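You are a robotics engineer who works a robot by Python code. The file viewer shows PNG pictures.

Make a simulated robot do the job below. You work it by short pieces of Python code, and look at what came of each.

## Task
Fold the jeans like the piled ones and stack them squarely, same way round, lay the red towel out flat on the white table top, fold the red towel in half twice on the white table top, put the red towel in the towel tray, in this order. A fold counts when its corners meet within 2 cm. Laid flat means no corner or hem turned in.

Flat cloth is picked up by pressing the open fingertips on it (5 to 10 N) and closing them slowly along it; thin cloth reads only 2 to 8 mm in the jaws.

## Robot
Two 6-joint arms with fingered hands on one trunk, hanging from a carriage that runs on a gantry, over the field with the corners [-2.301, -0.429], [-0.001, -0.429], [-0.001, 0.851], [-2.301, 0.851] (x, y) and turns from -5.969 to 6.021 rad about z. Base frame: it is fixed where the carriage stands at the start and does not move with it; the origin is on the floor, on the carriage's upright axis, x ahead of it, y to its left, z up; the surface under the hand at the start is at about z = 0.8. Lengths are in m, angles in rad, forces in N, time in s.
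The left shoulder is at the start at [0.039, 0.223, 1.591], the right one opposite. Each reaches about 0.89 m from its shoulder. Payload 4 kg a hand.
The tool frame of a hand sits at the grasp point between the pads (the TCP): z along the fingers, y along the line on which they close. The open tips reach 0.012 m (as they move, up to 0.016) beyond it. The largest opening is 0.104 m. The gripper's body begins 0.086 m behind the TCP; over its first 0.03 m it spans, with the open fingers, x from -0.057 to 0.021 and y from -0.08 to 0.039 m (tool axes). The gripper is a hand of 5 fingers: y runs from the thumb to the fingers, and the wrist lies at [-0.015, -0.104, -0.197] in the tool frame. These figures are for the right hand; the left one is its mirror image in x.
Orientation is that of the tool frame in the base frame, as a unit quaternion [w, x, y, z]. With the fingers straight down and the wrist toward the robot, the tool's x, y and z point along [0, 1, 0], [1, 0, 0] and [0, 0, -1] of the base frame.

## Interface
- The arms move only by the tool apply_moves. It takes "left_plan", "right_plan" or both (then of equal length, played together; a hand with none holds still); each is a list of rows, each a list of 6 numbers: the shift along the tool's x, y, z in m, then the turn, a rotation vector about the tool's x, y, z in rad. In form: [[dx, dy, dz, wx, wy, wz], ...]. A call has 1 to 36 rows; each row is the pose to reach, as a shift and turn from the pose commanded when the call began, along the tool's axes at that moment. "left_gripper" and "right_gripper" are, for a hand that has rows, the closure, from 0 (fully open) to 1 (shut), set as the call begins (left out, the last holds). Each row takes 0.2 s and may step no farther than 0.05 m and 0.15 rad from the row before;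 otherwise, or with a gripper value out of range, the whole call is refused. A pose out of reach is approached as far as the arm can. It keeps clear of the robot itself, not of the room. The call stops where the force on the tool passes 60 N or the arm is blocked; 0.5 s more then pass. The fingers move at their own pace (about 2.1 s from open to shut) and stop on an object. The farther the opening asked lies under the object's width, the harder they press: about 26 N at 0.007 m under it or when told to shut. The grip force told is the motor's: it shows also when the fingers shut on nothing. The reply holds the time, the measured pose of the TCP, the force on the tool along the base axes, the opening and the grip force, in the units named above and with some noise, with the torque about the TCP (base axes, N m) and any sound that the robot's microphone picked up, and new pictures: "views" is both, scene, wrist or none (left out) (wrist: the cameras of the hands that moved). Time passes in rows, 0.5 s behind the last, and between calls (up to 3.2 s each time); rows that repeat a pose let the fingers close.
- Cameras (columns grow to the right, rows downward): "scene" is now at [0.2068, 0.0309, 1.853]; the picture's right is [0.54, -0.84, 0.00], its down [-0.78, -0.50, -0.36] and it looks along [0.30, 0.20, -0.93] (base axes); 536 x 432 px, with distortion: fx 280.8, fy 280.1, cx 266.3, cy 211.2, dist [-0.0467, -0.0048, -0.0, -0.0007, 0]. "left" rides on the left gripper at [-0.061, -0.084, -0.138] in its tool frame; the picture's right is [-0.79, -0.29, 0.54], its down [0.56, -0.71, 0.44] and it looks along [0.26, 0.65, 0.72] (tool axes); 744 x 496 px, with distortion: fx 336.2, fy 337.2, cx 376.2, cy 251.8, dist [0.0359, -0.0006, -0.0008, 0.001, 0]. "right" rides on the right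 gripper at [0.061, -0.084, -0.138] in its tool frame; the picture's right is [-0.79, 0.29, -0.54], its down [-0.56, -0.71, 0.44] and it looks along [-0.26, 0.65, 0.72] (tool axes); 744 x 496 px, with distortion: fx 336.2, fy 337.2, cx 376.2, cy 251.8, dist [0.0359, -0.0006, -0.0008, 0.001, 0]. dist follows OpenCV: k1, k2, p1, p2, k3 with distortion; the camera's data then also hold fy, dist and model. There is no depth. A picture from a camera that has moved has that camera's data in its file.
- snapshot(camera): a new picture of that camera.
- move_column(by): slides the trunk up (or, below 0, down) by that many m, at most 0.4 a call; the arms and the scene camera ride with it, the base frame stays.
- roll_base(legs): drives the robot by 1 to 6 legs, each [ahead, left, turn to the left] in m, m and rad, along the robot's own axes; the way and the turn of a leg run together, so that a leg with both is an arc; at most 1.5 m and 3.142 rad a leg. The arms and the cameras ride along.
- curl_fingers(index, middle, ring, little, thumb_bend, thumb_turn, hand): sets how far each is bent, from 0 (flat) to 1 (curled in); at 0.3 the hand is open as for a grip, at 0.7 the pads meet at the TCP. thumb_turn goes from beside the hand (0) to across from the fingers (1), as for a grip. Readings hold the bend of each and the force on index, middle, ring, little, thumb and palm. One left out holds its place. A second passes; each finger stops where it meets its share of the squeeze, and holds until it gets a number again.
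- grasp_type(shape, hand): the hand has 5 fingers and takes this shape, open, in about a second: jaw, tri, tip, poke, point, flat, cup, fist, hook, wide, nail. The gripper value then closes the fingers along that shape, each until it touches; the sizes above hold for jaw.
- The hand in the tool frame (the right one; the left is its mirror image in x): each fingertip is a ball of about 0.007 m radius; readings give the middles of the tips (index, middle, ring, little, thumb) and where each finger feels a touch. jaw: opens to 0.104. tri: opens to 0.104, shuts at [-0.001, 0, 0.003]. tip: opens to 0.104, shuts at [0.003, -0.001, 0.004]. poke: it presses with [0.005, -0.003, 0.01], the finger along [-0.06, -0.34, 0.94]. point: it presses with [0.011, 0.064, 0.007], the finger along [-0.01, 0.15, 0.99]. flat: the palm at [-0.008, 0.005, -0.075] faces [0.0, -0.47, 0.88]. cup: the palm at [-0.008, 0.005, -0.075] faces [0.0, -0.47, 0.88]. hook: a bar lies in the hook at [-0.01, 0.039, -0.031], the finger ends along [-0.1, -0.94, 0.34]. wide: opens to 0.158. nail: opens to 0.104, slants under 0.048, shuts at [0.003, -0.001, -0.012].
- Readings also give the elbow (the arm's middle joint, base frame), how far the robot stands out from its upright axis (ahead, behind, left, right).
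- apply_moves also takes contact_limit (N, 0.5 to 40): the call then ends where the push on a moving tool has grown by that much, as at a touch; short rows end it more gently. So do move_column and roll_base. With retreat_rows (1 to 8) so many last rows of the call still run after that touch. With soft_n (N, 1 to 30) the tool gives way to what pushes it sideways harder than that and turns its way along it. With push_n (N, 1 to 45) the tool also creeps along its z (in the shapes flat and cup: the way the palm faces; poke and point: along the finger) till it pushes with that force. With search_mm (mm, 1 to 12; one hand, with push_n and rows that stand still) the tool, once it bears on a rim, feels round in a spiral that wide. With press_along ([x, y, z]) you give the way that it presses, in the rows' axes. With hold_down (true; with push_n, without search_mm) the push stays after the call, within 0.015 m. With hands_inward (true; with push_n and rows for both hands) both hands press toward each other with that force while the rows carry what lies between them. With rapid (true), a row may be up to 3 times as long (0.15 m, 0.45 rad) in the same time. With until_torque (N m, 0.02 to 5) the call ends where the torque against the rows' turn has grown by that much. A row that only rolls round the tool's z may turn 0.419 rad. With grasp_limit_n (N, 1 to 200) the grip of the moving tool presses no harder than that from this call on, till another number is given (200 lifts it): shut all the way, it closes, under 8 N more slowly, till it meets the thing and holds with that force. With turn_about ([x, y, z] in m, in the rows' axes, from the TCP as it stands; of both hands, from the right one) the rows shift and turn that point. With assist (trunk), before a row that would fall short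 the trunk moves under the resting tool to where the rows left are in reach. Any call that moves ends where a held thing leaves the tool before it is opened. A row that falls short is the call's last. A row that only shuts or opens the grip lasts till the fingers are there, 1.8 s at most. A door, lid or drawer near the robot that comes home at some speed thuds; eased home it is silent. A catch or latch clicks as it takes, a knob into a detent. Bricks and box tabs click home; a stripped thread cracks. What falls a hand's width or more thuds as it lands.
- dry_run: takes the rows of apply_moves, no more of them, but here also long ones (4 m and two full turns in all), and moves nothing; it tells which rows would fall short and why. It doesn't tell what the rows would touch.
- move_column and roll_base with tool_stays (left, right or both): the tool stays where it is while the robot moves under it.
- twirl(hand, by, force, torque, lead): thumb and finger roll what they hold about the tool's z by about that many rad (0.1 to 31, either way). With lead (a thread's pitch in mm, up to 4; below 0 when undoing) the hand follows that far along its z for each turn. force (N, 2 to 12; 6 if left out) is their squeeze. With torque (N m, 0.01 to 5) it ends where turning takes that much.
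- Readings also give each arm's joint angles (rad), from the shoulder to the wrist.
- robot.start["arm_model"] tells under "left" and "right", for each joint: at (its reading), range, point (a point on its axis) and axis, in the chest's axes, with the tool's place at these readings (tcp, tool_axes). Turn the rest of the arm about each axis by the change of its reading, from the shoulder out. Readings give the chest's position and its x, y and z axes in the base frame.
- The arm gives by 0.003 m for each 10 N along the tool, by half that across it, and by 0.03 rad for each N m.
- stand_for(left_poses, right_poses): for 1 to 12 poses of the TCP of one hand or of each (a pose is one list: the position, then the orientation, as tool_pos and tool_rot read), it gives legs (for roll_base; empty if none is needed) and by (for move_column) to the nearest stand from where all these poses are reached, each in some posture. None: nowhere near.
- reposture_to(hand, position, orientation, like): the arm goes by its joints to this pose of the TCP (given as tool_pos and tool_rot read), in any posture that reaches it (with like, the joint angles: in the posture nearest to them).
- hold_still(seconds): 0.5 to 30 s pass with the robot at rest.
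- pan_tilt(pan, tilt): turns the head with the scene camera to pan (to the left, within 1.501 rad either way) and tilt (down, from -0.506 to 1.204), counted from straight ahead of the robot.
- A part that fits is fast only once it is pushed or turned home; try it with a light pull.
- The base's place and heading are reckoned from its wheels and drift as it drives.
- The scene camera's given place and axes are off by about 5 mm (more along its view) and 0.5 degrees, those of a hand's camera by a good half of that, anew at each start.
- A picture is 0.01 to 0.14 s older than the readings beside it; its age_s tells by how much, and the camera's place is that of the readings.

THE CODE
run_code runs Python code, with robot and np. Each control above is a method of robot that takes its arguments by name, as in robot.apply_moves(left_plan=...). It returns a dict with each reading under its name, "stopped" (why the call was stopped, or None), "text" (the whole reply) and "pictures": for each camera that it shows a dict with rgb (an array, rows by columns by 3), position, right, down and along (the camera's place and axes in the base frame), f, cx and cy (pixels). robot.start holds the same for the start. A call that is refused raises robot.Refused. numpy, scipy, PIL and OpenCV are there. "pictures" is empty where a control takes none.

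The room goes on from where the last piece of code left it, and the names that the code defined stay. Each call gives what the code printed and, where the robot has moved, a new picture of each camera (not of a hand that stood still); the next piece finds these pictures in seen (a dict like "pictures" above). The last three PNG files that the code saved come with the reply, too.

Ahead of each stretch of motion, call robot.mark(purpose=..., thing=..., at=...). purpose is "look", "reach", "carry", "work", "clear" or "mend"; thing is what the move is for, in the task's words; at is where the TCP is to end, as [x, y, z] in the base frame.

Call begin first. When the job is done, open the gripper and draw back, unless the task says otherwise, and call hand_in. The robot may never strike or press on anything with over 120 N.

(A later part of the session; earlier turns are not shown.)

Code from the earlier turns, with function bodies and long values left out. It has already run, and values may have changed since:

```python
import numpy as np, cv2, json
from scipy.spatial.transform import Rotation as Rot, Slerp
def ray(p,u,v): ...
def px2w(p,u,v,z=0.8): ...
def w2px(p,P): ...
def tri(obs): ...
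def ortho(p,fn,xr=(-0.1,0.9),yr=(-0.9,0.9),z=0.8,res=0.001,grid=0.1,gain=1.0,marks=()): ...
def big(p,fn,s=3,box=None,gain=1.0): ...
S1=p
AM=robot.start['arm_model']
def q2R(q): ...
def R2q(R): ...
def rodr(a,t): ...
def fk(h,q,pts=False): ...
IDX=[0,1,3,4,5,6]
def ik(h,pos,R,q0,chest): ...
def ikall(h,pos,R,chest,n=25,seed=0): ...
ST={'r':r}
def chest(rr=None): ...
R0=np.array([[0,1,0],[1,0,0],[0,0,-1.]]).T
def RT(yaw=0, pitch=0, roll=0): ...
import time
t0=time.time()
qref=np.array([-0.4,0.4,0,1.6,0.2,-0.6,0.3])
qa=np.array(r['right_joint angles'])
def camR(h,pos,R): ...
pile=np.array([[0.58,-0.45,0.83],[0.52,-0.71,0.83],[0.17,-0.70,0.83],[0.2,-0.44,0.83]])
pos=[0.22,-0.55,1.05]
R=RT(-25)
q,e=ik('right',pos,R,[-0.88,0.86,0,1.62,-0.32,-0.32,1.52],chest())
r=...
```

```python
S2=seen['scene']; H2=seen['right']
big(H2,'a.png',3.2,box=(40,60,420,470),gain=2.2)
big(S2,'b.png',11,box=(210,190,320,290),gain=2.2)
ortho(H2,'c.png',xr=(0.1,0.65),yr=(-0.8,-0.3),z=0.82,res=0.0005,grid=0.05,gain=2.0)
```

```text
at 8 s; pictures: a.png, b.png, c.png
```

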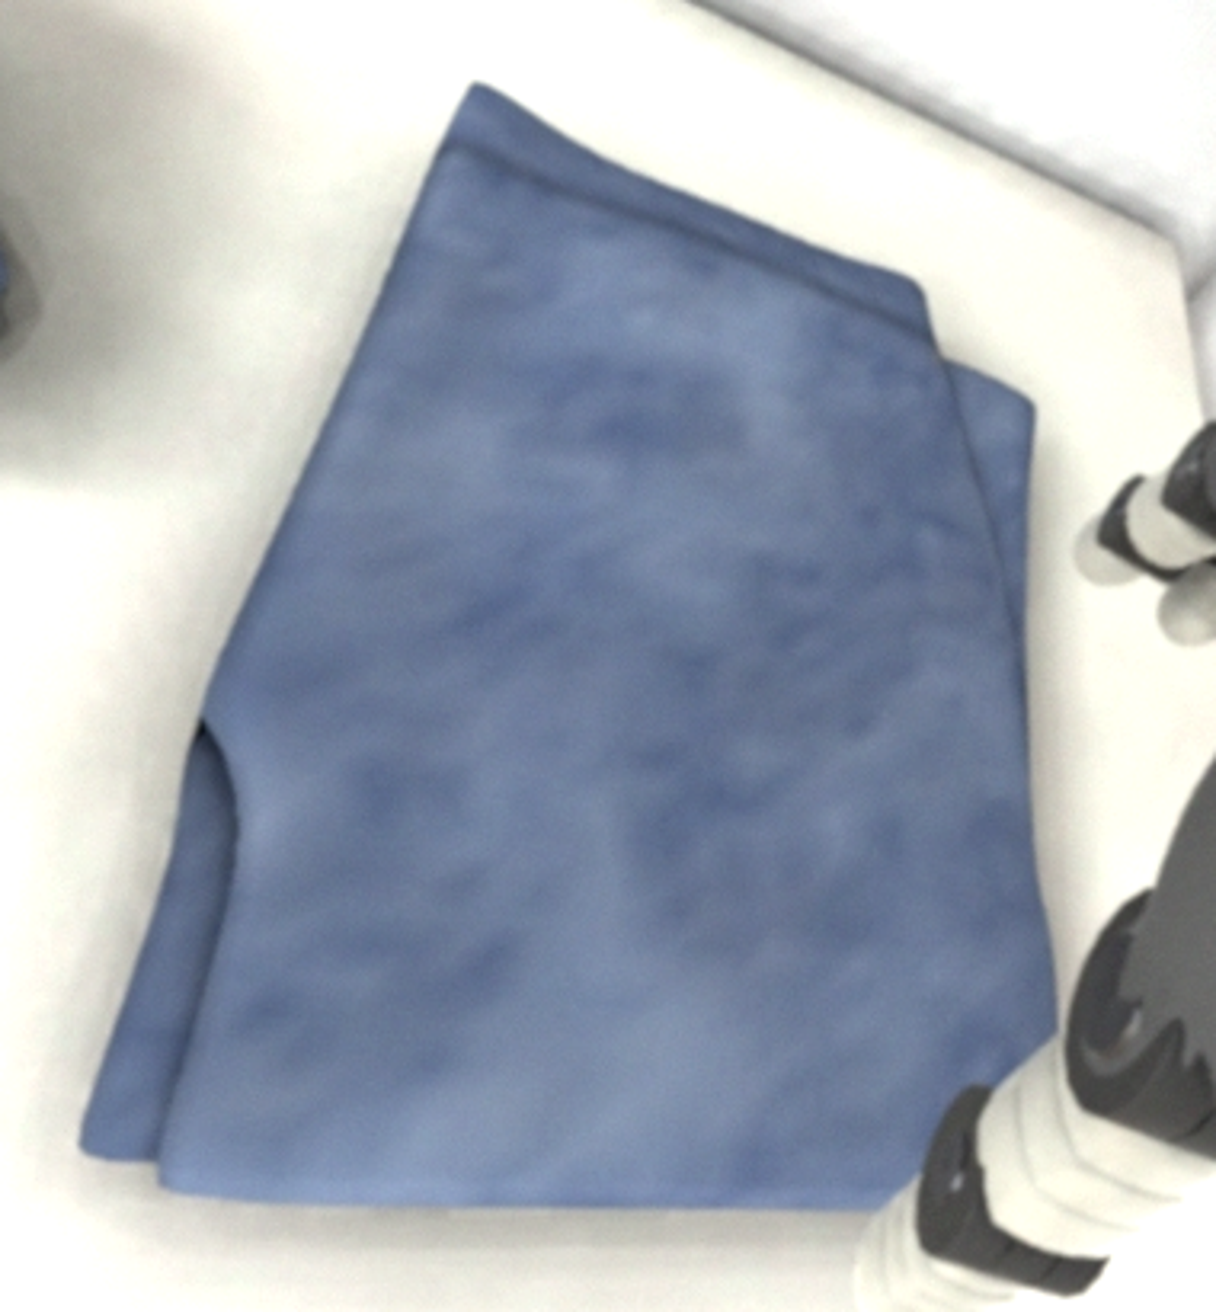

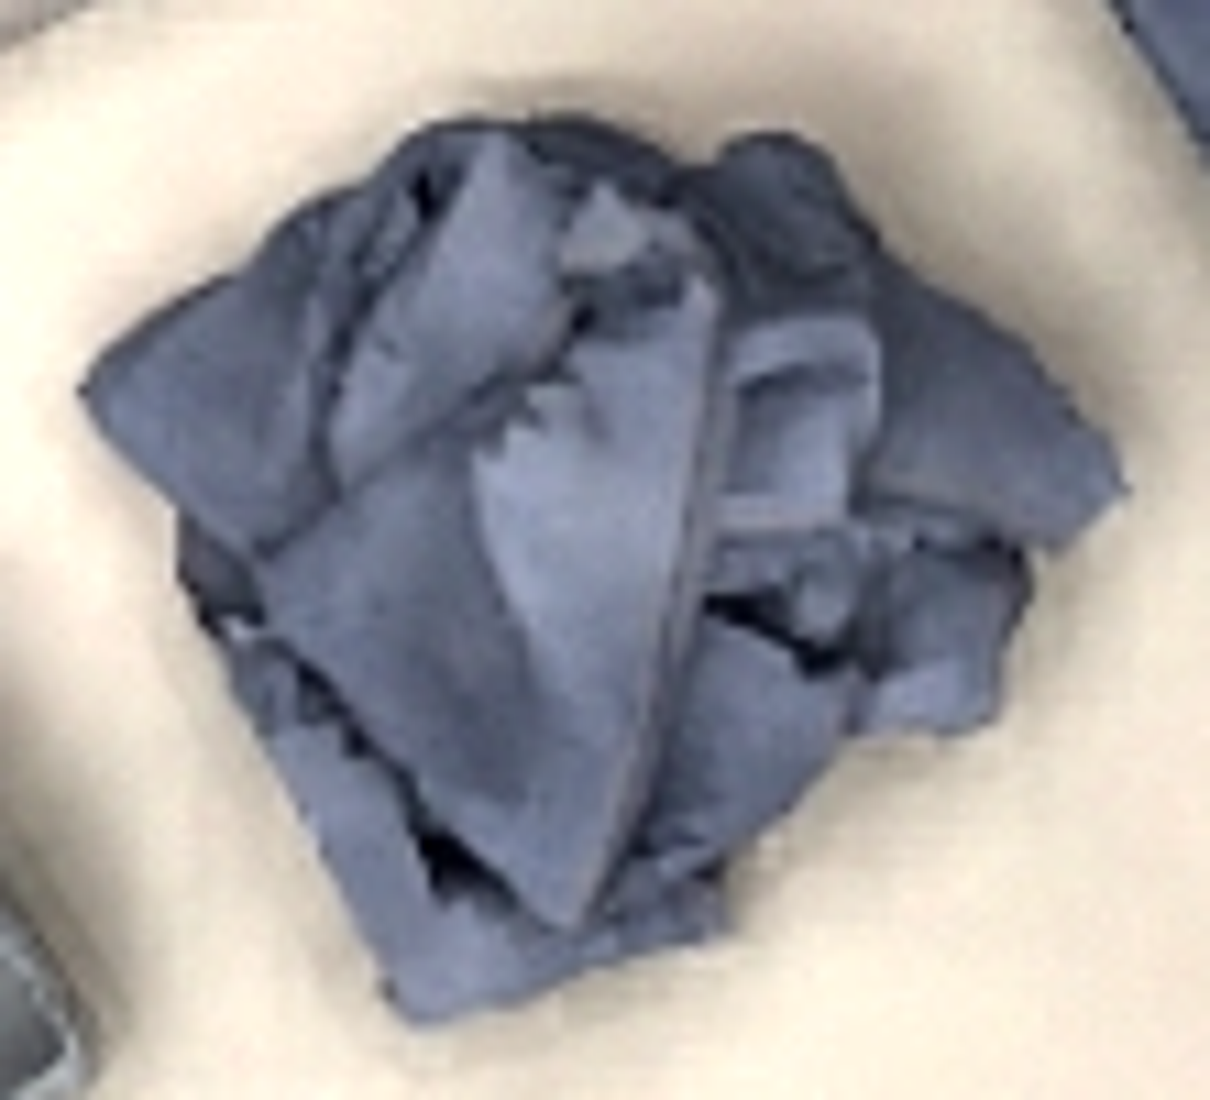

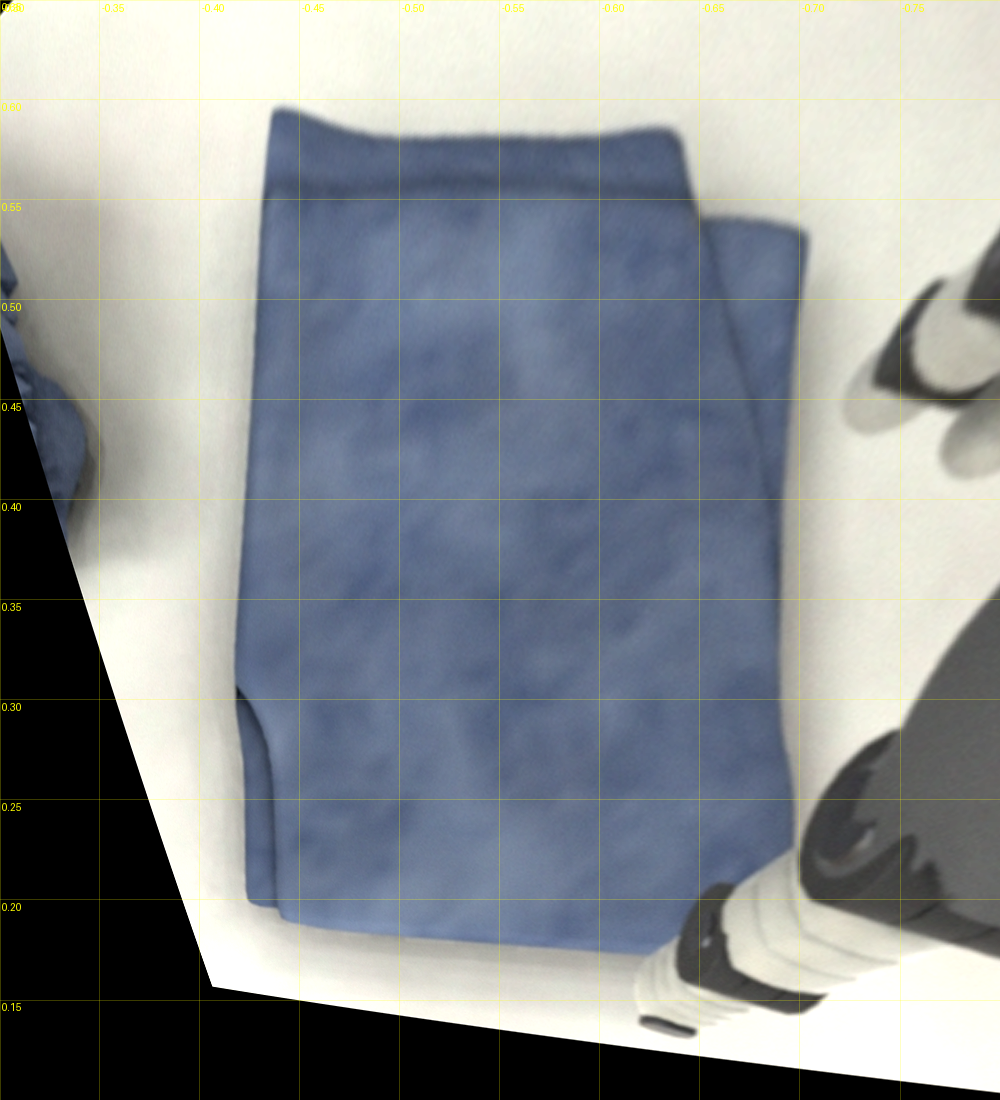

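```python
def uc(X,Y,box,s): return (box[0]+X/s-0.5, box[1]+Y/s-0.5)
bs=(295,150); bh=(40,60)
for n,a,b in (('waistL',(112,322),(476,84)),('waistR',(512,142),(920,284)),('lowfarR',(690,160),(1034,404)),('crotch',(478,885),(203,720)),('nearL low',(610,1093),(82,1148)),('nearL low2',(650,1103),(82,1148)),('nearL up',(700,1097),(162,1186))):
    print(n,tri([(S1,*uc(*a,bs,10)),(H2,*uc(*b,bh,3.2))]))
print('table corner',tri([(S1,1072/3-.5,358/3-.5),(H2,408,136)]))
# average several snapshots for a cleaner picture
def snap(cam,n=4):
    ps=[robot.snapshot(camera=cam) for i in range(n)]
    ps=[(p['pictures'][cam] if 'pictures' in p else p) for p in ps]
    o=dict(ps[-1]); o['rgb']=np.mean([p['rgb'] for p in ps],0).astype(np.uint8); return o
S2=snap('scene',8)
big(S2,'a.png',11,box=(300,155,425,268),gain=2.6)
big(S2,'b.png',11,box=(210,190,320,290),gain=2.4)
```

```text
waistL (array([ 0.569, -0.438,  0.841]), [0.00023551028366449383, 0.00023551028366465099])
waistR (array([ 0.548, -0.622,  0.852]), [0.0002917563977324024, 0.00029175639773241125])
lowfarR (array([ 0.504, -0.683,  0.849]), [0.0007875753549051563, 0.0007875753549051042])
crotch (array([ 0.301, -0.421,  0.84 ]), [0.0016803833992121461, 0.001680383399212275])
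nearL low (array([ 0.207, -0.425,  0.814]), [0.006724576776457336, 0.006724576776457362])
nearL low2 (array([ 0.201, -0.426,  0.838]), [0.002229919736018345, 0.0022299197360183963])
nearL up (array([ 0.192, -0.443,  0.841]), [0.002575553688835109, 0.0025755536888351182])
table corner (array([ 0.726, -0.835,  0.812]), [0.0021665200158225615, 0.002166520015822239])
at 8 s; pictures: a.png, b.png
```

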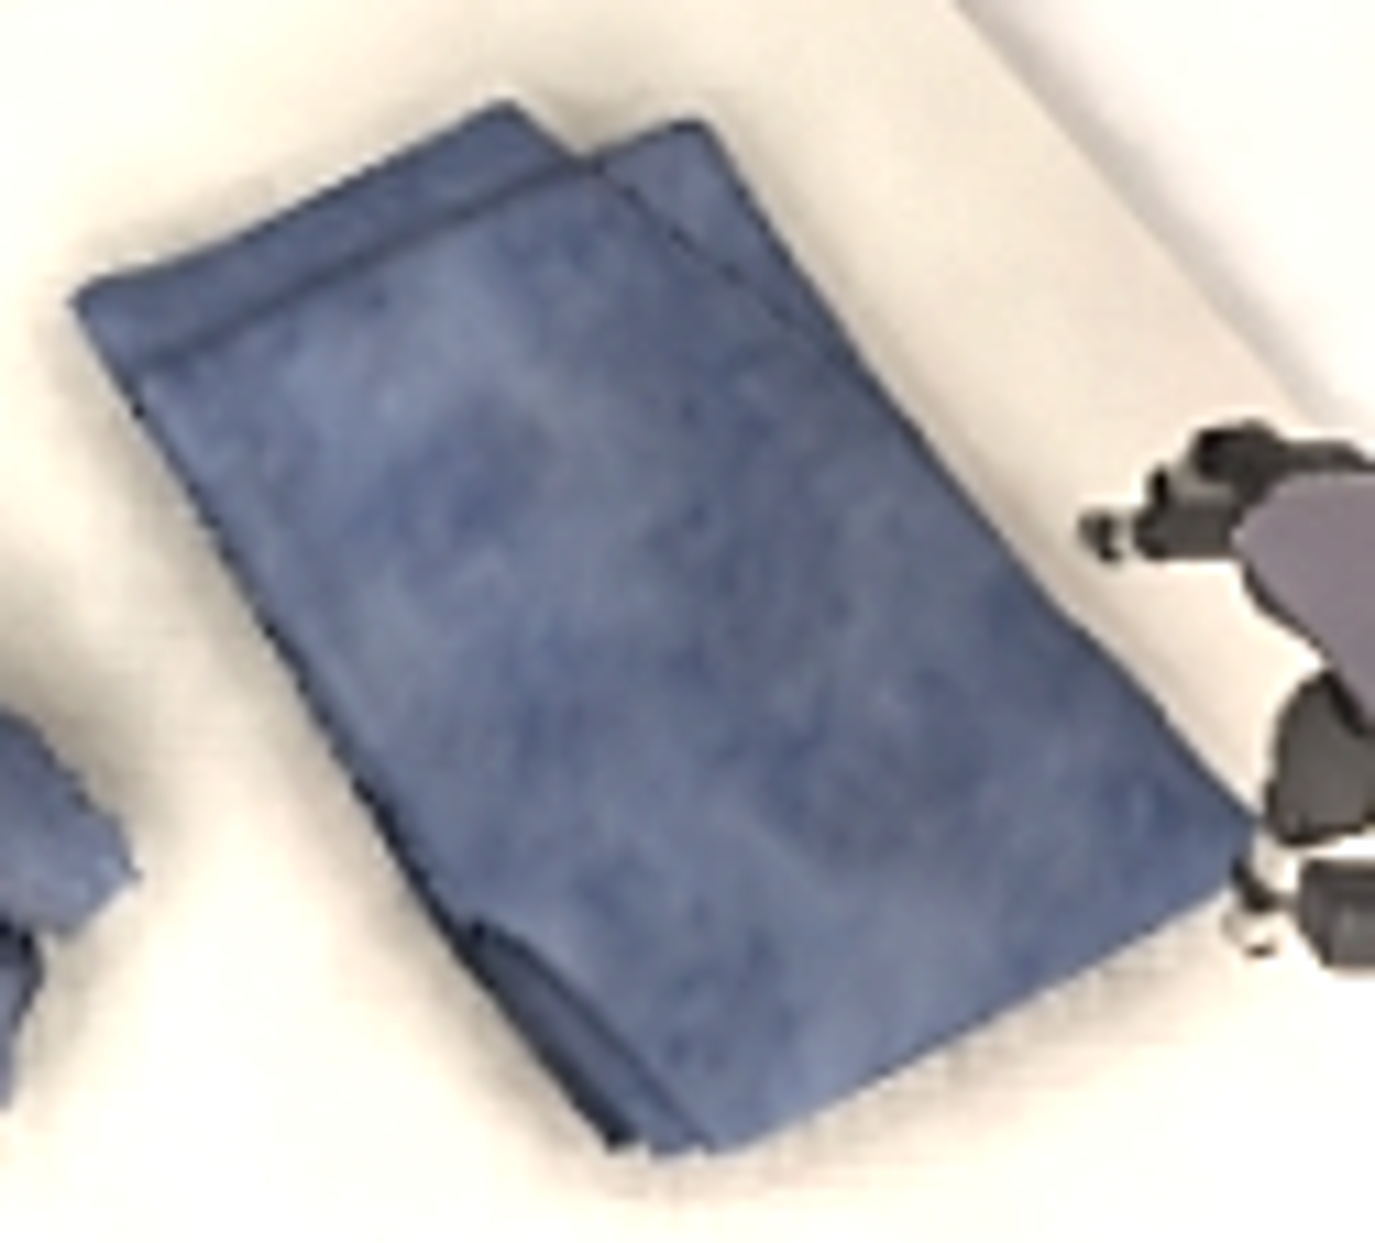

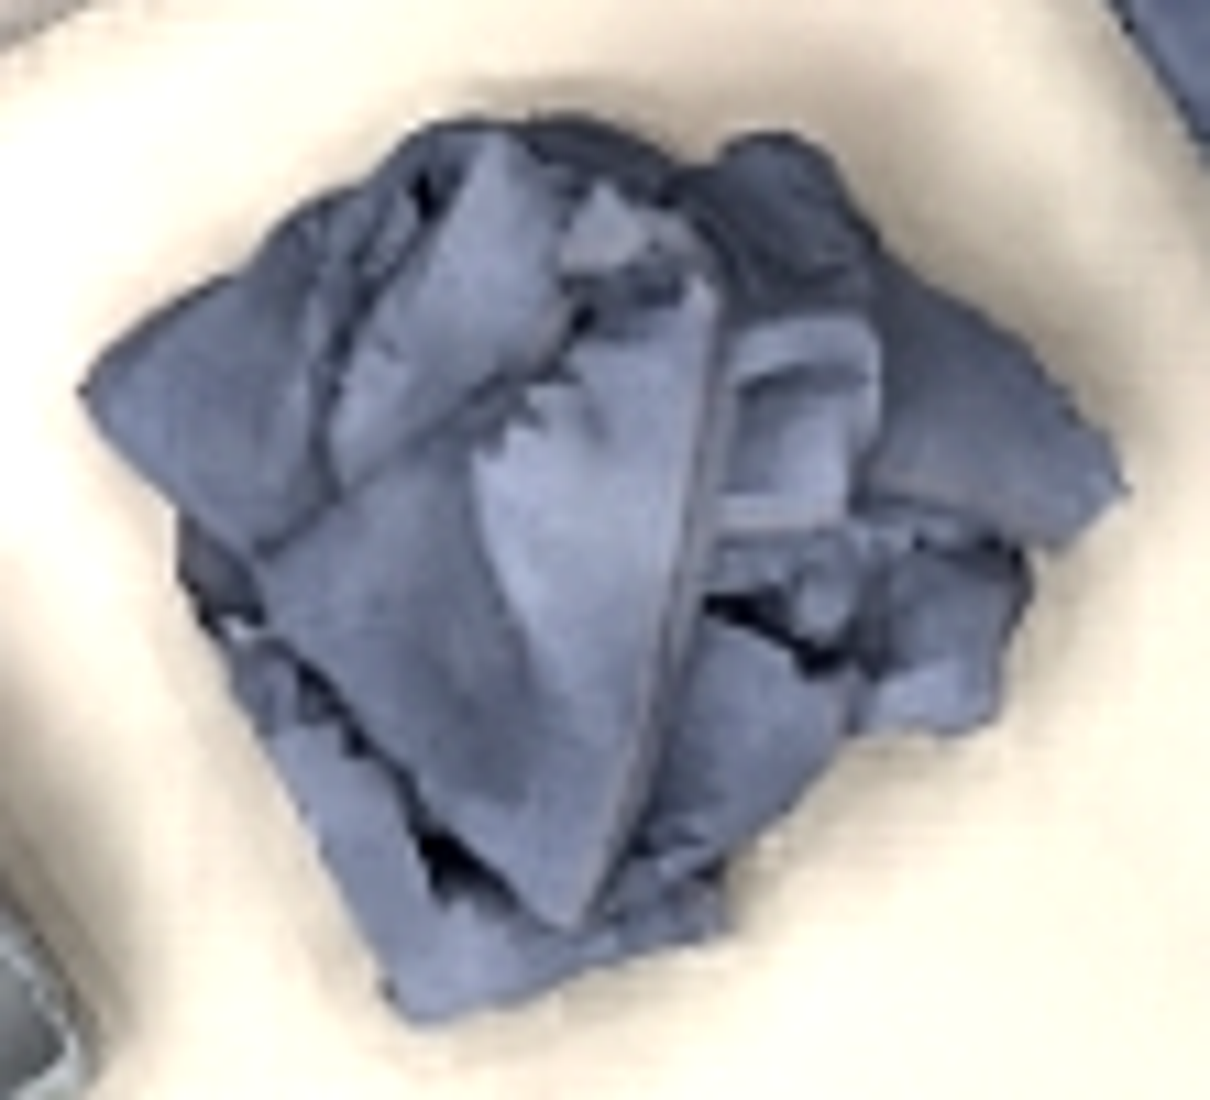

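```python
_M={h:(np.array(AM[h]['point']),np.array(AM[h]['axis']),np.array(AM[h]['at']),np.array(AM[h]['tcp']),np.array(AM[h]['tool_axes']).T,np.array(AM[h]['range'])) for h in AM}
def fkJ(h,q):
    P,A,at,tcp,TA,rg=_M[h]; R=np.eye(3); t=np.zeros(3); ps=[];ax=[]
    for i in IDX:
        ps.append(R@P[i]+t); ax.append(R@A[i])
        Ri=cv2.Rodrigues(A[i]*(q[i]-at[i]))[0]
        t=R@(P[i]-Ri@P[i])+t; R=R@Ri
    pos=R@tcp+t; ps=np.array(ps);ax=np.array(ax)
    J=np.vstack([np.cross(ax,pos-ps).T,0.3*ax.T])
    return pos,R@TA,J,ps
def ik(h,pos,R,q0,ch,n=40):
    cp,cR=ch; pl=cR.T@(np.asarray(pos)-cp); Rl=cR.T@R; rg=_M[h][5]
    q=np.array(q0,float)
    for i in range(n):
        p,Rt,J,_=fkJ(h,q)
        e=np.r_[pl-p,0.3*cv2.Rodrigues(Rl@Rt.T)[0].ravel()]; en=np.linalg.norm(e)
        if en<2e-4: break
        dq=J.T@np.linalg.solve(J@J.T+(1e-5+0.02*en*en)*np.eye(6),e)
        m=np.abs(dq).max()
        if m>0.4: dq*=0.4/m
        q[IDX]+=dq; q=np.clip(q,rg[:,0],rg[:,1])
    return q,float(en)
t0=time.time()
for cz in (1.42,):
  for yaw,pitch in ((-45,0),(0,0),(0,20),(45,0),(90,0),(45,20)):
    ch=(np.array([0,0,cz]),np.eye(3))
    print('chest z',cz,'yaw',yaw,'pitch',pitch,' y=.2 .1 0 -.1 ... -.7')
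    for x in (0.7,0.6,0.5,0.4,0.3,0.2):
        s='%.1f '%x
        for y in (0.2,0.1,0.0,-0.1,-0.2,-0.3,-0.4,-0.5,-0.6,-0.7):
            q,e=ik('right',[x,y,0.81],RT(yaw,pitch),qref,ch)
            s+=('%4.1f/%4.1f '%(q[4],q[5]) if e<2e-3 else '    --    ')
        print(s)
print(time.time()-t0)
```

```text
chest z 1.42 yaw -45 pitch 0  y=.2 .1 0 -.1 ... -.7
0.7     --        --        --        --        --        --        --        --        --        --    
0.6     --        --        --        --    -0.9/-0.8 -0.7/-0.8 -0.6/-0.7     --        --        --    
0.5     --        --        --        --    -0.9/-0.9 -0.7/-0.9 -0.4/-0.9 -0.2/-0.8 -0.0/-0.6     --    
0.4     --        --        --        --    -1.0/-0.9 -0.7/-0.9 -0.4/-0.9 -0.2/-0.8  0.1/-0.7  0.4/-0.5 
0.3     --        --        --        --    -1.0/-0.8 -0.7/-0.9 -0.4/-0.9 -0.2/-0.8  0.0/-0.6  0.4/-0.4 
0.2     --        --        --        --        --    -0.8/-0.7 -0.5/-0.7 -0.4/-0.6 -0.3/-0.4  0.1/-0.2 
chest z 1.42 yaw 0 pitch 0  y=.2 .1 0 -.1 ... -.7
0.7     --        --        --        --        --        --        --        --        --        --    
0.6     --        --    -1.0/-0.5 -0.5/-0.6 -0.2/-0.6  0.1/-0.7  0.4/-0.6     --        --        --    
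0.5     --        --        --    -0.5/-0.7 -0.2/-0.8  0.1/-0.8  0.4/-0.8  0.7/-0.7     --        --    
0.4     --        --        --        --    -0.2/-0.8  0.1/-0.8  0.4/-0.7  0.7/-0.6  1.1/-0.6     --    
0.3     --        --        --        --    -0.2/-0.7  0.1/-0.7  0.3/-0.6  0.6/-0.4  1.3/-0.4  1.8/-0.7 
0.2     --        --        --        --    -0.1/-0.5  0.0/-0.5  0.1/-0.4  0.4/-0.2  1.8/-0.1  2.3/-0.6 
chest z 1.42 yaw 0 pitch 20  y=.2 .1 0 -.1 ... -.7
0.7     --        --        --        --        --        --        --        --        --        --    
0.6     --        --    -2.2/-0.3 -1.8/-0.1 -0.6/-0.1  0.2/-0.2  0.7/-0.3     --        --        --    
0.5     --        --    -2.0/-0.2 -1.3/-0.1 -0.3/-0.3  0.1/-0.3  0.5/-0.3  1.2/-0.3     --        --    
0.4     --        --        --    -1.7/-0.1 -0.2/-0.2  0.1/-0.2  0.4/-0.2  1.2/-0.2  2.2/-0.4     --    
0.3     --        --        --        --     0.0/-0.2 -0.0/-0.1     --    -0.0/ 0.2     --        --    
0.2     --        --        --        --    -0.4/ 0.1     --     1.6/ 0.2  0.5/ 0.3  0.1/ 0.6     --    
chest z 1.42 yaw 45 pitch 0  y=.2 .1 0 -.1 ... -.7
0.7     --        --        --        --        --        --        --        --        --        --    
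0.6     --        --     0.3/-0.6  0.4/-0.8  0.6/-0.9  0.9/-0.9     --        --        --        --    
0.5     --        --     0.1/-0.9  0.3/-1.0  0.5/-1.1  0.8/-1.1  1.0/-1.1     --        --        --    
0.4     --        --        --     0.2/-1.1  0.5/-1.1  0.8/-1.1  1.1/-1.0  1.4/-1.0     --        --    
0.3     --        --        --     0.3/-1.1  0.5/-1.1  0.8/-0.9  1.2/-0.8  1.6/-0.8  1.7/-1.1     --    
0.2     --        --        --     0.3/-1.0  0.6/-0.9  0.9/-0.7  1.3/-0.6  1.9/-0.6  2.1/-0.9     --    
chest z 1.42 yaw 90 pitch 0  y=.2 .1 0 -.1 ... -.7
0.7     --        --        --        --        --        --        --        --        --        --    
0.6     --        --        --        --        --        --        --        --        --        --    
0.5     --        --     0.4/-1.2  0.5/-1.4  0.7/-1.5  0.8/-1.5     --        --        --        --    
0.4     --        --     0.3/-1.4  0.5/-1.5  0.7/-1.6  0.9/-1.5  1.1/-1.5     --        --        --    
0.3     --        --        --     0.4/-1.6  0.7/-1.6  1.0/-1.5  1.3/-1.4  1.4/-1.5     --        --    
0.2     --        --        --     0.4/-1.5  0.8/-1.5  1.1/-1.3  1.4/-1.2  1.6/-1.3  1.5/-1.5     --    
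chest z 1.42 yaw 45 pitch 20  y=.2 .1 0 -.1 ... -.7
0.7     --        --        --        --        --        --        --        --        --        --    
0.6     --        --     0.8/-0.6  1.0/-0.7  1.2/-0.8     --        --        --        --        --    
0.5     --        --     0.6/-0.7  0.8/-0.8  1.1/-0.9  1.4/-0.9  1.6/-1.0     --        --        --    
0.4     --        --     0.6/-0.8  0.8/-0.9  1.1/-0.8  1.5/-0.8  1.8/-0.9  1.9/-1.2     --        --    
0.3     --        --        --     0.9/-0.8  1.2/-0.7  1.6/-0.7  2.1/-0.8  2.2/-1.1     --        --    
0.2     --        --        --     1.0/-0.8  1.4/-0.6  1.9/-0.5  2.4/-0.7  2.5/-1.0     --        --    
3.1937859058380127
at 8 s; pictures: none, as the robot has not moved
```

```python
def show(r,keys=('tool_pos','wrist_force','gripper_width','gripper_force','joint angles')):
    ST['r']=r
    print('t',r['t'],'stopped',r['stopped'],'base',r['robot x, y, heading'],'chest z',r['chest position'][2])
    for h in('left','right'): print(' ',h,[r[h+'_'+k] for k in keys])
    for l in r['text'].split('\n'):
        if not(l.startswith(('left_','right_','t:','trunk tr','robot x','stands','chest','head pan'))): print('  >',l)
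robot.mark(purpose="reach",thing="jeans",at=[0.22,-0.55,0.90])
r=robot.roll_base(legs=[[0,-0.2,0]],tool_stays='right'); show(r)
r=robot.move_column(by=-0.14); show(r)
r=robot.pan_tilt(pan=0.0,tilt=1.2); show(r)
S3=r['pictures']['scene']
ortho(S3,'a.png',xr=(0.25,0.7),yr=(-0.45,0.05),z=0.84,res=0.0005,grid=0.05,gain=2.0)
```

```text
t 12.0 stopped None base [-0.0004, -0.1993, 0.001] chest z 1.591
  left [[0.2648, 0.1634, 1.0883], [-0.9, -0.4, 0.6], 0.1036, 0.0, [-0.785, 0.564, 0.0, 2.199, 0.108, -0.75, 0.48]]
  right [[0.2195, -0.5501, 1.0501], [0.3, -0.3, -0.3], 0.1036, 0.0, [-0.798, 0.195, 0.0, 2.103, -0.314, -0.782, 0.775]]
t 14.3 stopped None base [-0.0004, -0.1991, 0.001] chest z 1.4514
  left [[0.2646, 0.1643, 0.9494], [-0.3, 0.5, -0.2], 0.1036, 0.0, [-0.785, 0.564, 0.0, 2.201, 0.11, -0.75, 0.478]]
  right [[0.219, -0.5495, 0.9119], [-0.1, -0.1, 0.3], 0.1036, 0.0, [-0.798, 0.197, 0.0, 2.105, -0.312, -0.782, 0.777]]
t 15.6 stopped None base [-0.0004, -0.1991, 0.001] chest z 1.4514
  left [[0.2646, 0.1644, 0.9491], [0.3, -0.7, 0.1], 0.1036, 0.1, [-0.784, 0.562, 0.0, 2.199, 0.11, -0.75, 0.478]]
  right [[0.2208, -0.5502, 0.91], [-0.1, -0.6, 0.6], 0.1036, 0.1, [-0.798, 0.195, 0.0, 2.101, -0.312, -0.78, 0.777]]
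at 16 s; pictures: scene, right, left, a.png
```

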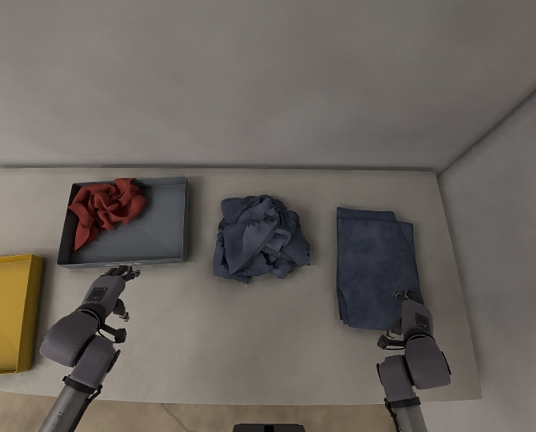

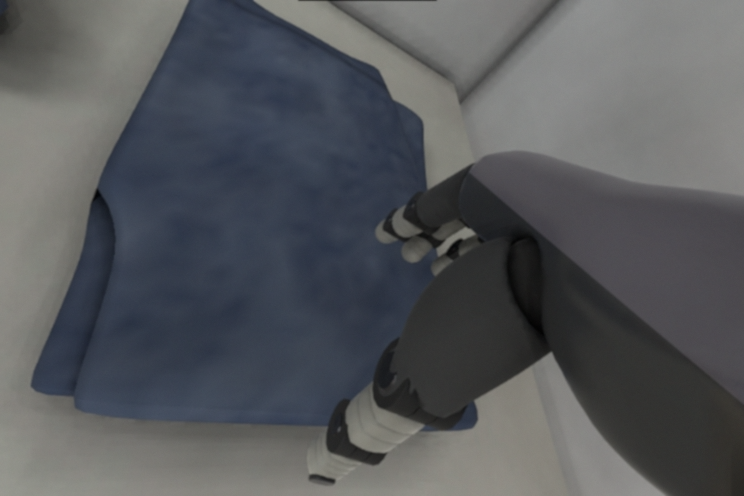

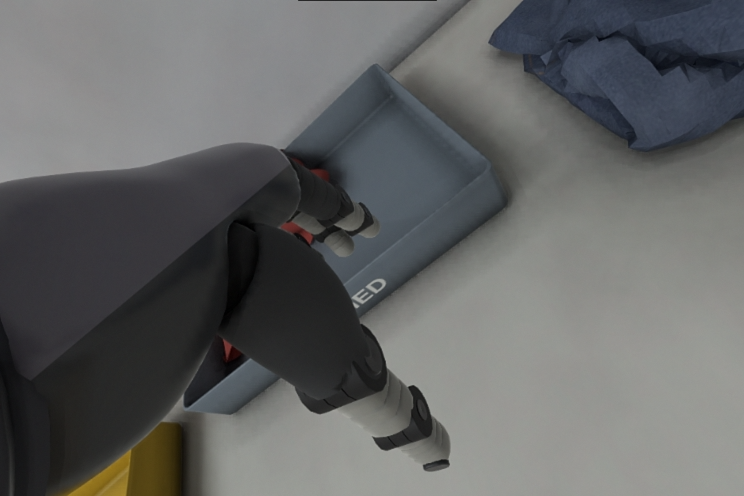

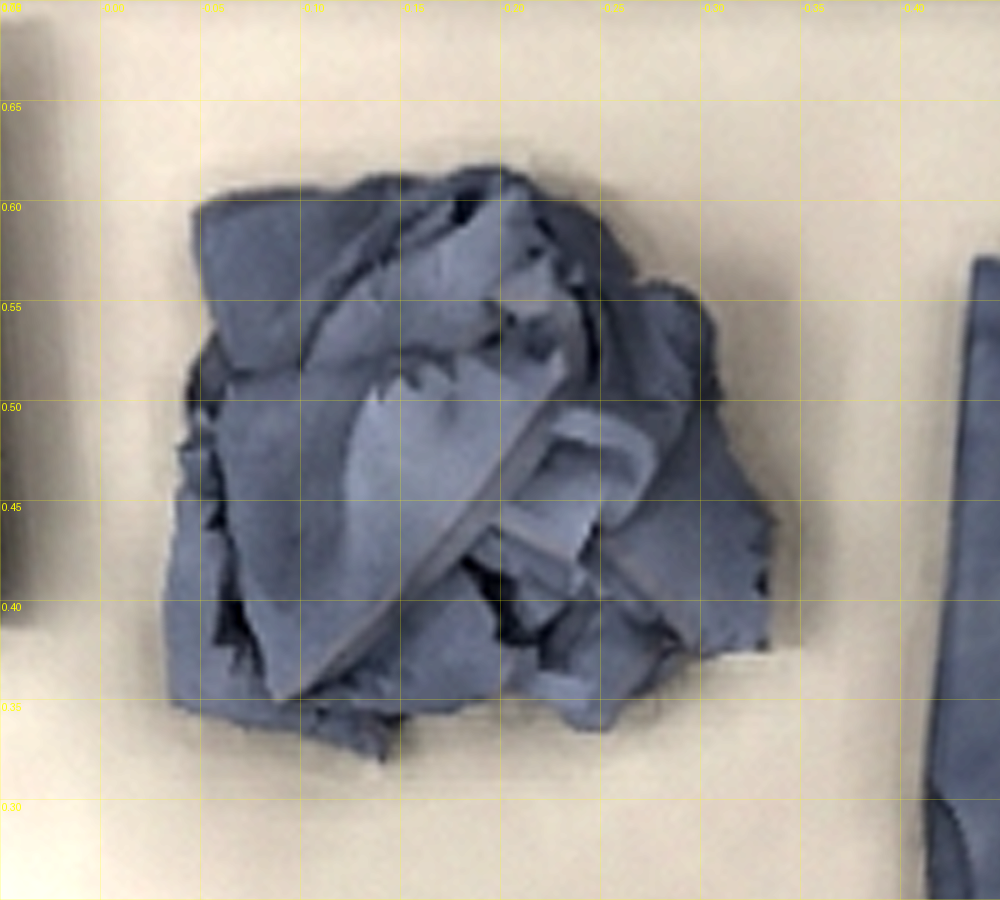

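```python
def cur(h,rr=None):
    rr=rr or ST['r']; q=np.array(rr[h+'_tool_rot']); return np.array(rr[h+'_tool_pos']),q2R(q/np.linalg.norm(q))
def ang(Ra,Rb): return float(np.linalg.norm(cv2.Rodrigues(Ra.T@Rb)[0]))
def slerp(Ra,Rb,s): return Ra@cv2.Rodrigues(cv2.Rodrigues(Ra.T@Rb)[0]*s)[0]
def plan(L=None,R=None,step=0.035,astep=0.11,hold=0,start=None):
    """L,R: lists of (pos,Rot) waypoints, equally many if both. Returns dense poses per hand."""
    W={h:w for h,w in(('left',L),('right',R)) if w is not None}
    W={h:[(start or {}).get(h) or cur(h)]+[(np.array(p,float),r_) for p,r_ in w] for h,w in W.items()}
    for h,w in W.items():
        for i in range(1,len(w)):
            if w[i][1] is None: w[i]=(w[i][0],w[i-1][1])
    n=len(next(iter(W.values())))
    steps=step if isinstance(step,(list,tuple)) else [step]*(n-1)
    dur=[max(max(np.linalg.norm(w[i+1][0]-w[i][0])/steps[i],ang(w[i][1],w[i+1][1])/astep,1e-3) for w in W.values()) for i in range(n-1)]
    cum=np.r_[0,np.cumsum(dur)]; N=max(1,int(np.ceil(cum[-1]-1e-6)))
    D={h:[] for h in W}
    for k in range(1,N+1):
        t=cum[-1]*k/N; i=min(n-2,int(np.searchsorted(cum,t-1e-9)-1)); i=max(i,0); s=(t-cum[i])/dur[i]
        for h,w in W.items(): D[h].append((w[i][0]*(1-s)+w[i+1][0]*s,slerp(w[i][1],w[i+1][1],s)))
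    for h in D: D[h]+= [D[h][-1]]*hold
    return D
def rows(h,P,st=None):
    p0,R_=st or cur(h)
    return [[float(x) for x in np.r_[R_.T@(p-p0),Rot.from_matrix(R_.T@Rr).as_rotvec()]] for p,Rr in P]
def sim(D,ch=None,q0=None,verbose=True):
    ch=ch or chest(); ok=True; out={}
    for h,P in D.items():
        q=np.array((q0 or {}).get(h,ST['r'][h+'_joint angles'])); mx=0; bad=[]; Q=[]
        for i,(p,R_) in enumerate(P):
            q2,e=ik(h,p,R_,q,ch); mx=max(mx,np.abs(q2-q).max()); q=q2; Q.append(q)
            if e>2e-3: bad.append((i,round(e,3)))
        Q=np.array(Q); out[h]=q
        if bad or mx>0.6: ok=False
        if verbose: print(' sim',h,'n',len(P),'maxdq %.2f'%mx,'end',q.round(2),'min|q5| %.2f'%np.abs(Q[:,5]).min(),'bad',bad[:6])
    return ok,out
def dry(D):
    n=len(next(iter(D.values()))); ix=np.unique(np.linspace(0,n-1,min(n,36)).round().astype(int))
    d=robot.dry_run(**{h+'_plan':rows(h,[P[i] for i in ix]) for h,P in D.items()})
    return d['text'] if isinstance(d,dict) else d
def run(D,lg=None,rg=None,quiet=False,start=None,**kw):
    n=len(next(iter(D.values()))); k=int(np.ceil(n/36)); sz=int(np.ceil(n/k)); st=dict(start or {})
    for c in range(k):
        a={h+'_plan':rows(h,P[c*sz:(c+1)*sz],st.get(h)) for h,P in D.items()}
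        if c==0:
            if lg is not None: a['left_gripper']=lg
            if rg is not None: a['right_gripper']=rg
        r=robot.apply_moves(**a,**kw); ST['r']=r
        st={h:P[min(n,(c+1)*sz)-1] for h,P in D.items()}
        if r['stopped']: break
    if not quiet or r['stopped']: show(r)
    return r
heap=np.array([[0.6,-0.05,0.84],[0.35,-0.04,0.82],[0.35,-0.3,0.82],[0.55,-0.3,0.84]])
pl=np.array([[0.57,-0.438,0.83],[0.2,-0.425,0.82]])
for pos,yaw,pit in (([0.27,0.0,0.95],-50,0),([0.22,-0.1,0.87],-60,25),([0.22,-0.14,0.86],-55,25),([0.22,-0.12,0.86],-50,30)):
    D=plan(L=[(pos,RT(yaw,pit))]); print(pos,yaw,pit); sim(D); c=camR('left',pos,RT(yaw,pit)); print(c['position'],w2px(c,heap).round().tolist(),w2px(c,pl).round().tolist()); print(dry(D)[:300])
```

```text
[0.27, 0.0, 0.95] -50 0
 sim left n 8 maxdq 0.20 end [-0.51  0.06  0.    2.3   0.53 -1.35 -0.83] min|q5| 0.78 bad []
[0.169 0.025 1.088] [[243.0, 273.0], [397.0, 308.0], [454.0, 102.0], [328.0, 125.0]] [[350.0, 68.0], [618.0, -31.0]]
every row is in reach
left fingertips at the last pose, as now bent (base frame): [[0.299, -0.052, 0.947], [0.316, -0.039, 0.946], [0.332, -0.025, 0.95], [0.348, -0.007, 0.968], [0.233, 0.045, 0.948]]
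[0.22, -0.1, 0.87] -60 25
 sim left n 11 maxdq 0.21 end [-0.63  0.04  0.    1.98  1.16 -0.99 -1.52] min|q5| 0.63 bad []
[ 0.1   -0.014  0.96 ] [[152.0, 411.0], [261.0, 459.0], [388.0, 225.0], [289.0, 255.0]] [[326.0, 212.0], [523.0, 114.0]]
every row is in reach
left fingertips at the last pose, as now bent (base frame): [[0.238, -0.153, 0.892], [0.257, -0.143, 0.891], [0.274, -0.131, 0.895], [0.29, -0.109, 0.909], [0.194, -0.055, 0.843]]
[0.22, -0.14, 0.86] -55 25
 sim left n 10 maxdq 0.24 end [-0.65 -0.13  0.    1.95  1.05 -0.96 -1.56] min|q5| 0.66 bad []
[ 0.093 -0.065  0.95 ] [[138.0, 412.0], [216.0, 499.0], [383.0, 231.0], [285.0, 254.0]] [[328.0, 206.0], [540.0, 110.0]]
every row is in reach
left fingertips at the last pose, as now bent (base frame): [[0.243, -0.191, 0.882], [0.261, -0.18, 0.881], [0.277, -0.166, 0.885], [0.29, -0.143, 0.899], [0.19, -0.097, 0.833]]
[0.22, -0.12, 0.86] -50 30
 sim left n 10 maxdq 0.24 end [-0.68 -0.02  0.    1.92  1.31 -0.82 -1.65] min|q5| 0.58 bad []
[ 0.082 -0.051  0.938] [[184.0, 379.0], [246.0, 451.0], [414.0, 224.0], [321.0, 245.0]] [[365.0, 202.0], [582.0, 105.0]]
every row is in reach
left fingertips at the last pose, as now bent (base frame): [[0.246, -0.167, 0.886], [0.263, -0.155, 0.886], [0.277, -0.14, 0.889], [0.288, -0.115, 0.903], [0.188, -0.082, 0.829]]
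at 16 s; pictures: scene
```

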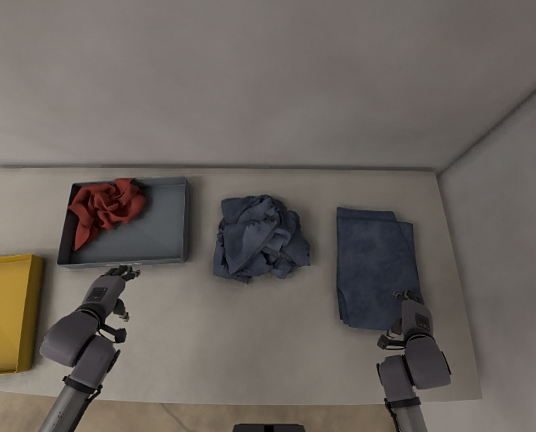

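```python
D=plan(L=[([0.21,-0.12,0.865],RT(-48,28))],R=[([0.36,-0.36,1.02],RT(25,0))]); sim(D); print(dry(D)[:60])
robot.mark(purpose="look",thing="jeans and the layers of the piled ones",at=[0.21,-0.12,0.865])
r=run(D)
HL=snap('left',6); HR=snap('right',6)
big(HL,'a.png',4.5,box=(360,40,680,260),gain=2.4)
big(HR,'b.png',3,box=(0,0,480,400),gain=2.4)
```

```text
sim left n 9 maxdq 0.26 end [-0.72 -0.06  0.    1.97  1.23 -0.8  -1.61] min|q5| 0.59 bad []
 sim right n 9 maxdq 0.20 end [-0.24 -0.39  0.    2.3  -0.01 -1.49 -0.64] min|q5| 0.83 bad []
right hand would fall short: row 6, 7, 8, 9 (row 6: the arm 
t 17.4 stopped None base [-0.0004, -0.1991, 0.001] chest z 1.4514
  left [[0.2284, -0.0247, 0.8934], [-0.4, -0.1, -0.6], 0.1034, 0.1, [-0.787, 0.061, 0.0, 2.14, 0.876, -0.628, -1.007]]
  right [[0.3067, -0.4296, 0.9791], [0.3, -1.2, 0.4], 0.1036, 0.0, [-0.492, -0.183, 0.0, 2.321, -0.014, -1.19, -0.251]]
  > right hand out of reach, approached as far as the arm can: row 6 (row 6: the arm would meet the robot's body; short by 0.011 m and 0.035 rad)
  > left joints allow a turn about the tool's z of: [1.92, -0.349]
  > right joints allow a turn about the tool's z of: [0.0, -1.745]
at 17 s; pictures: scene, right, left, a.png, b.png
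```

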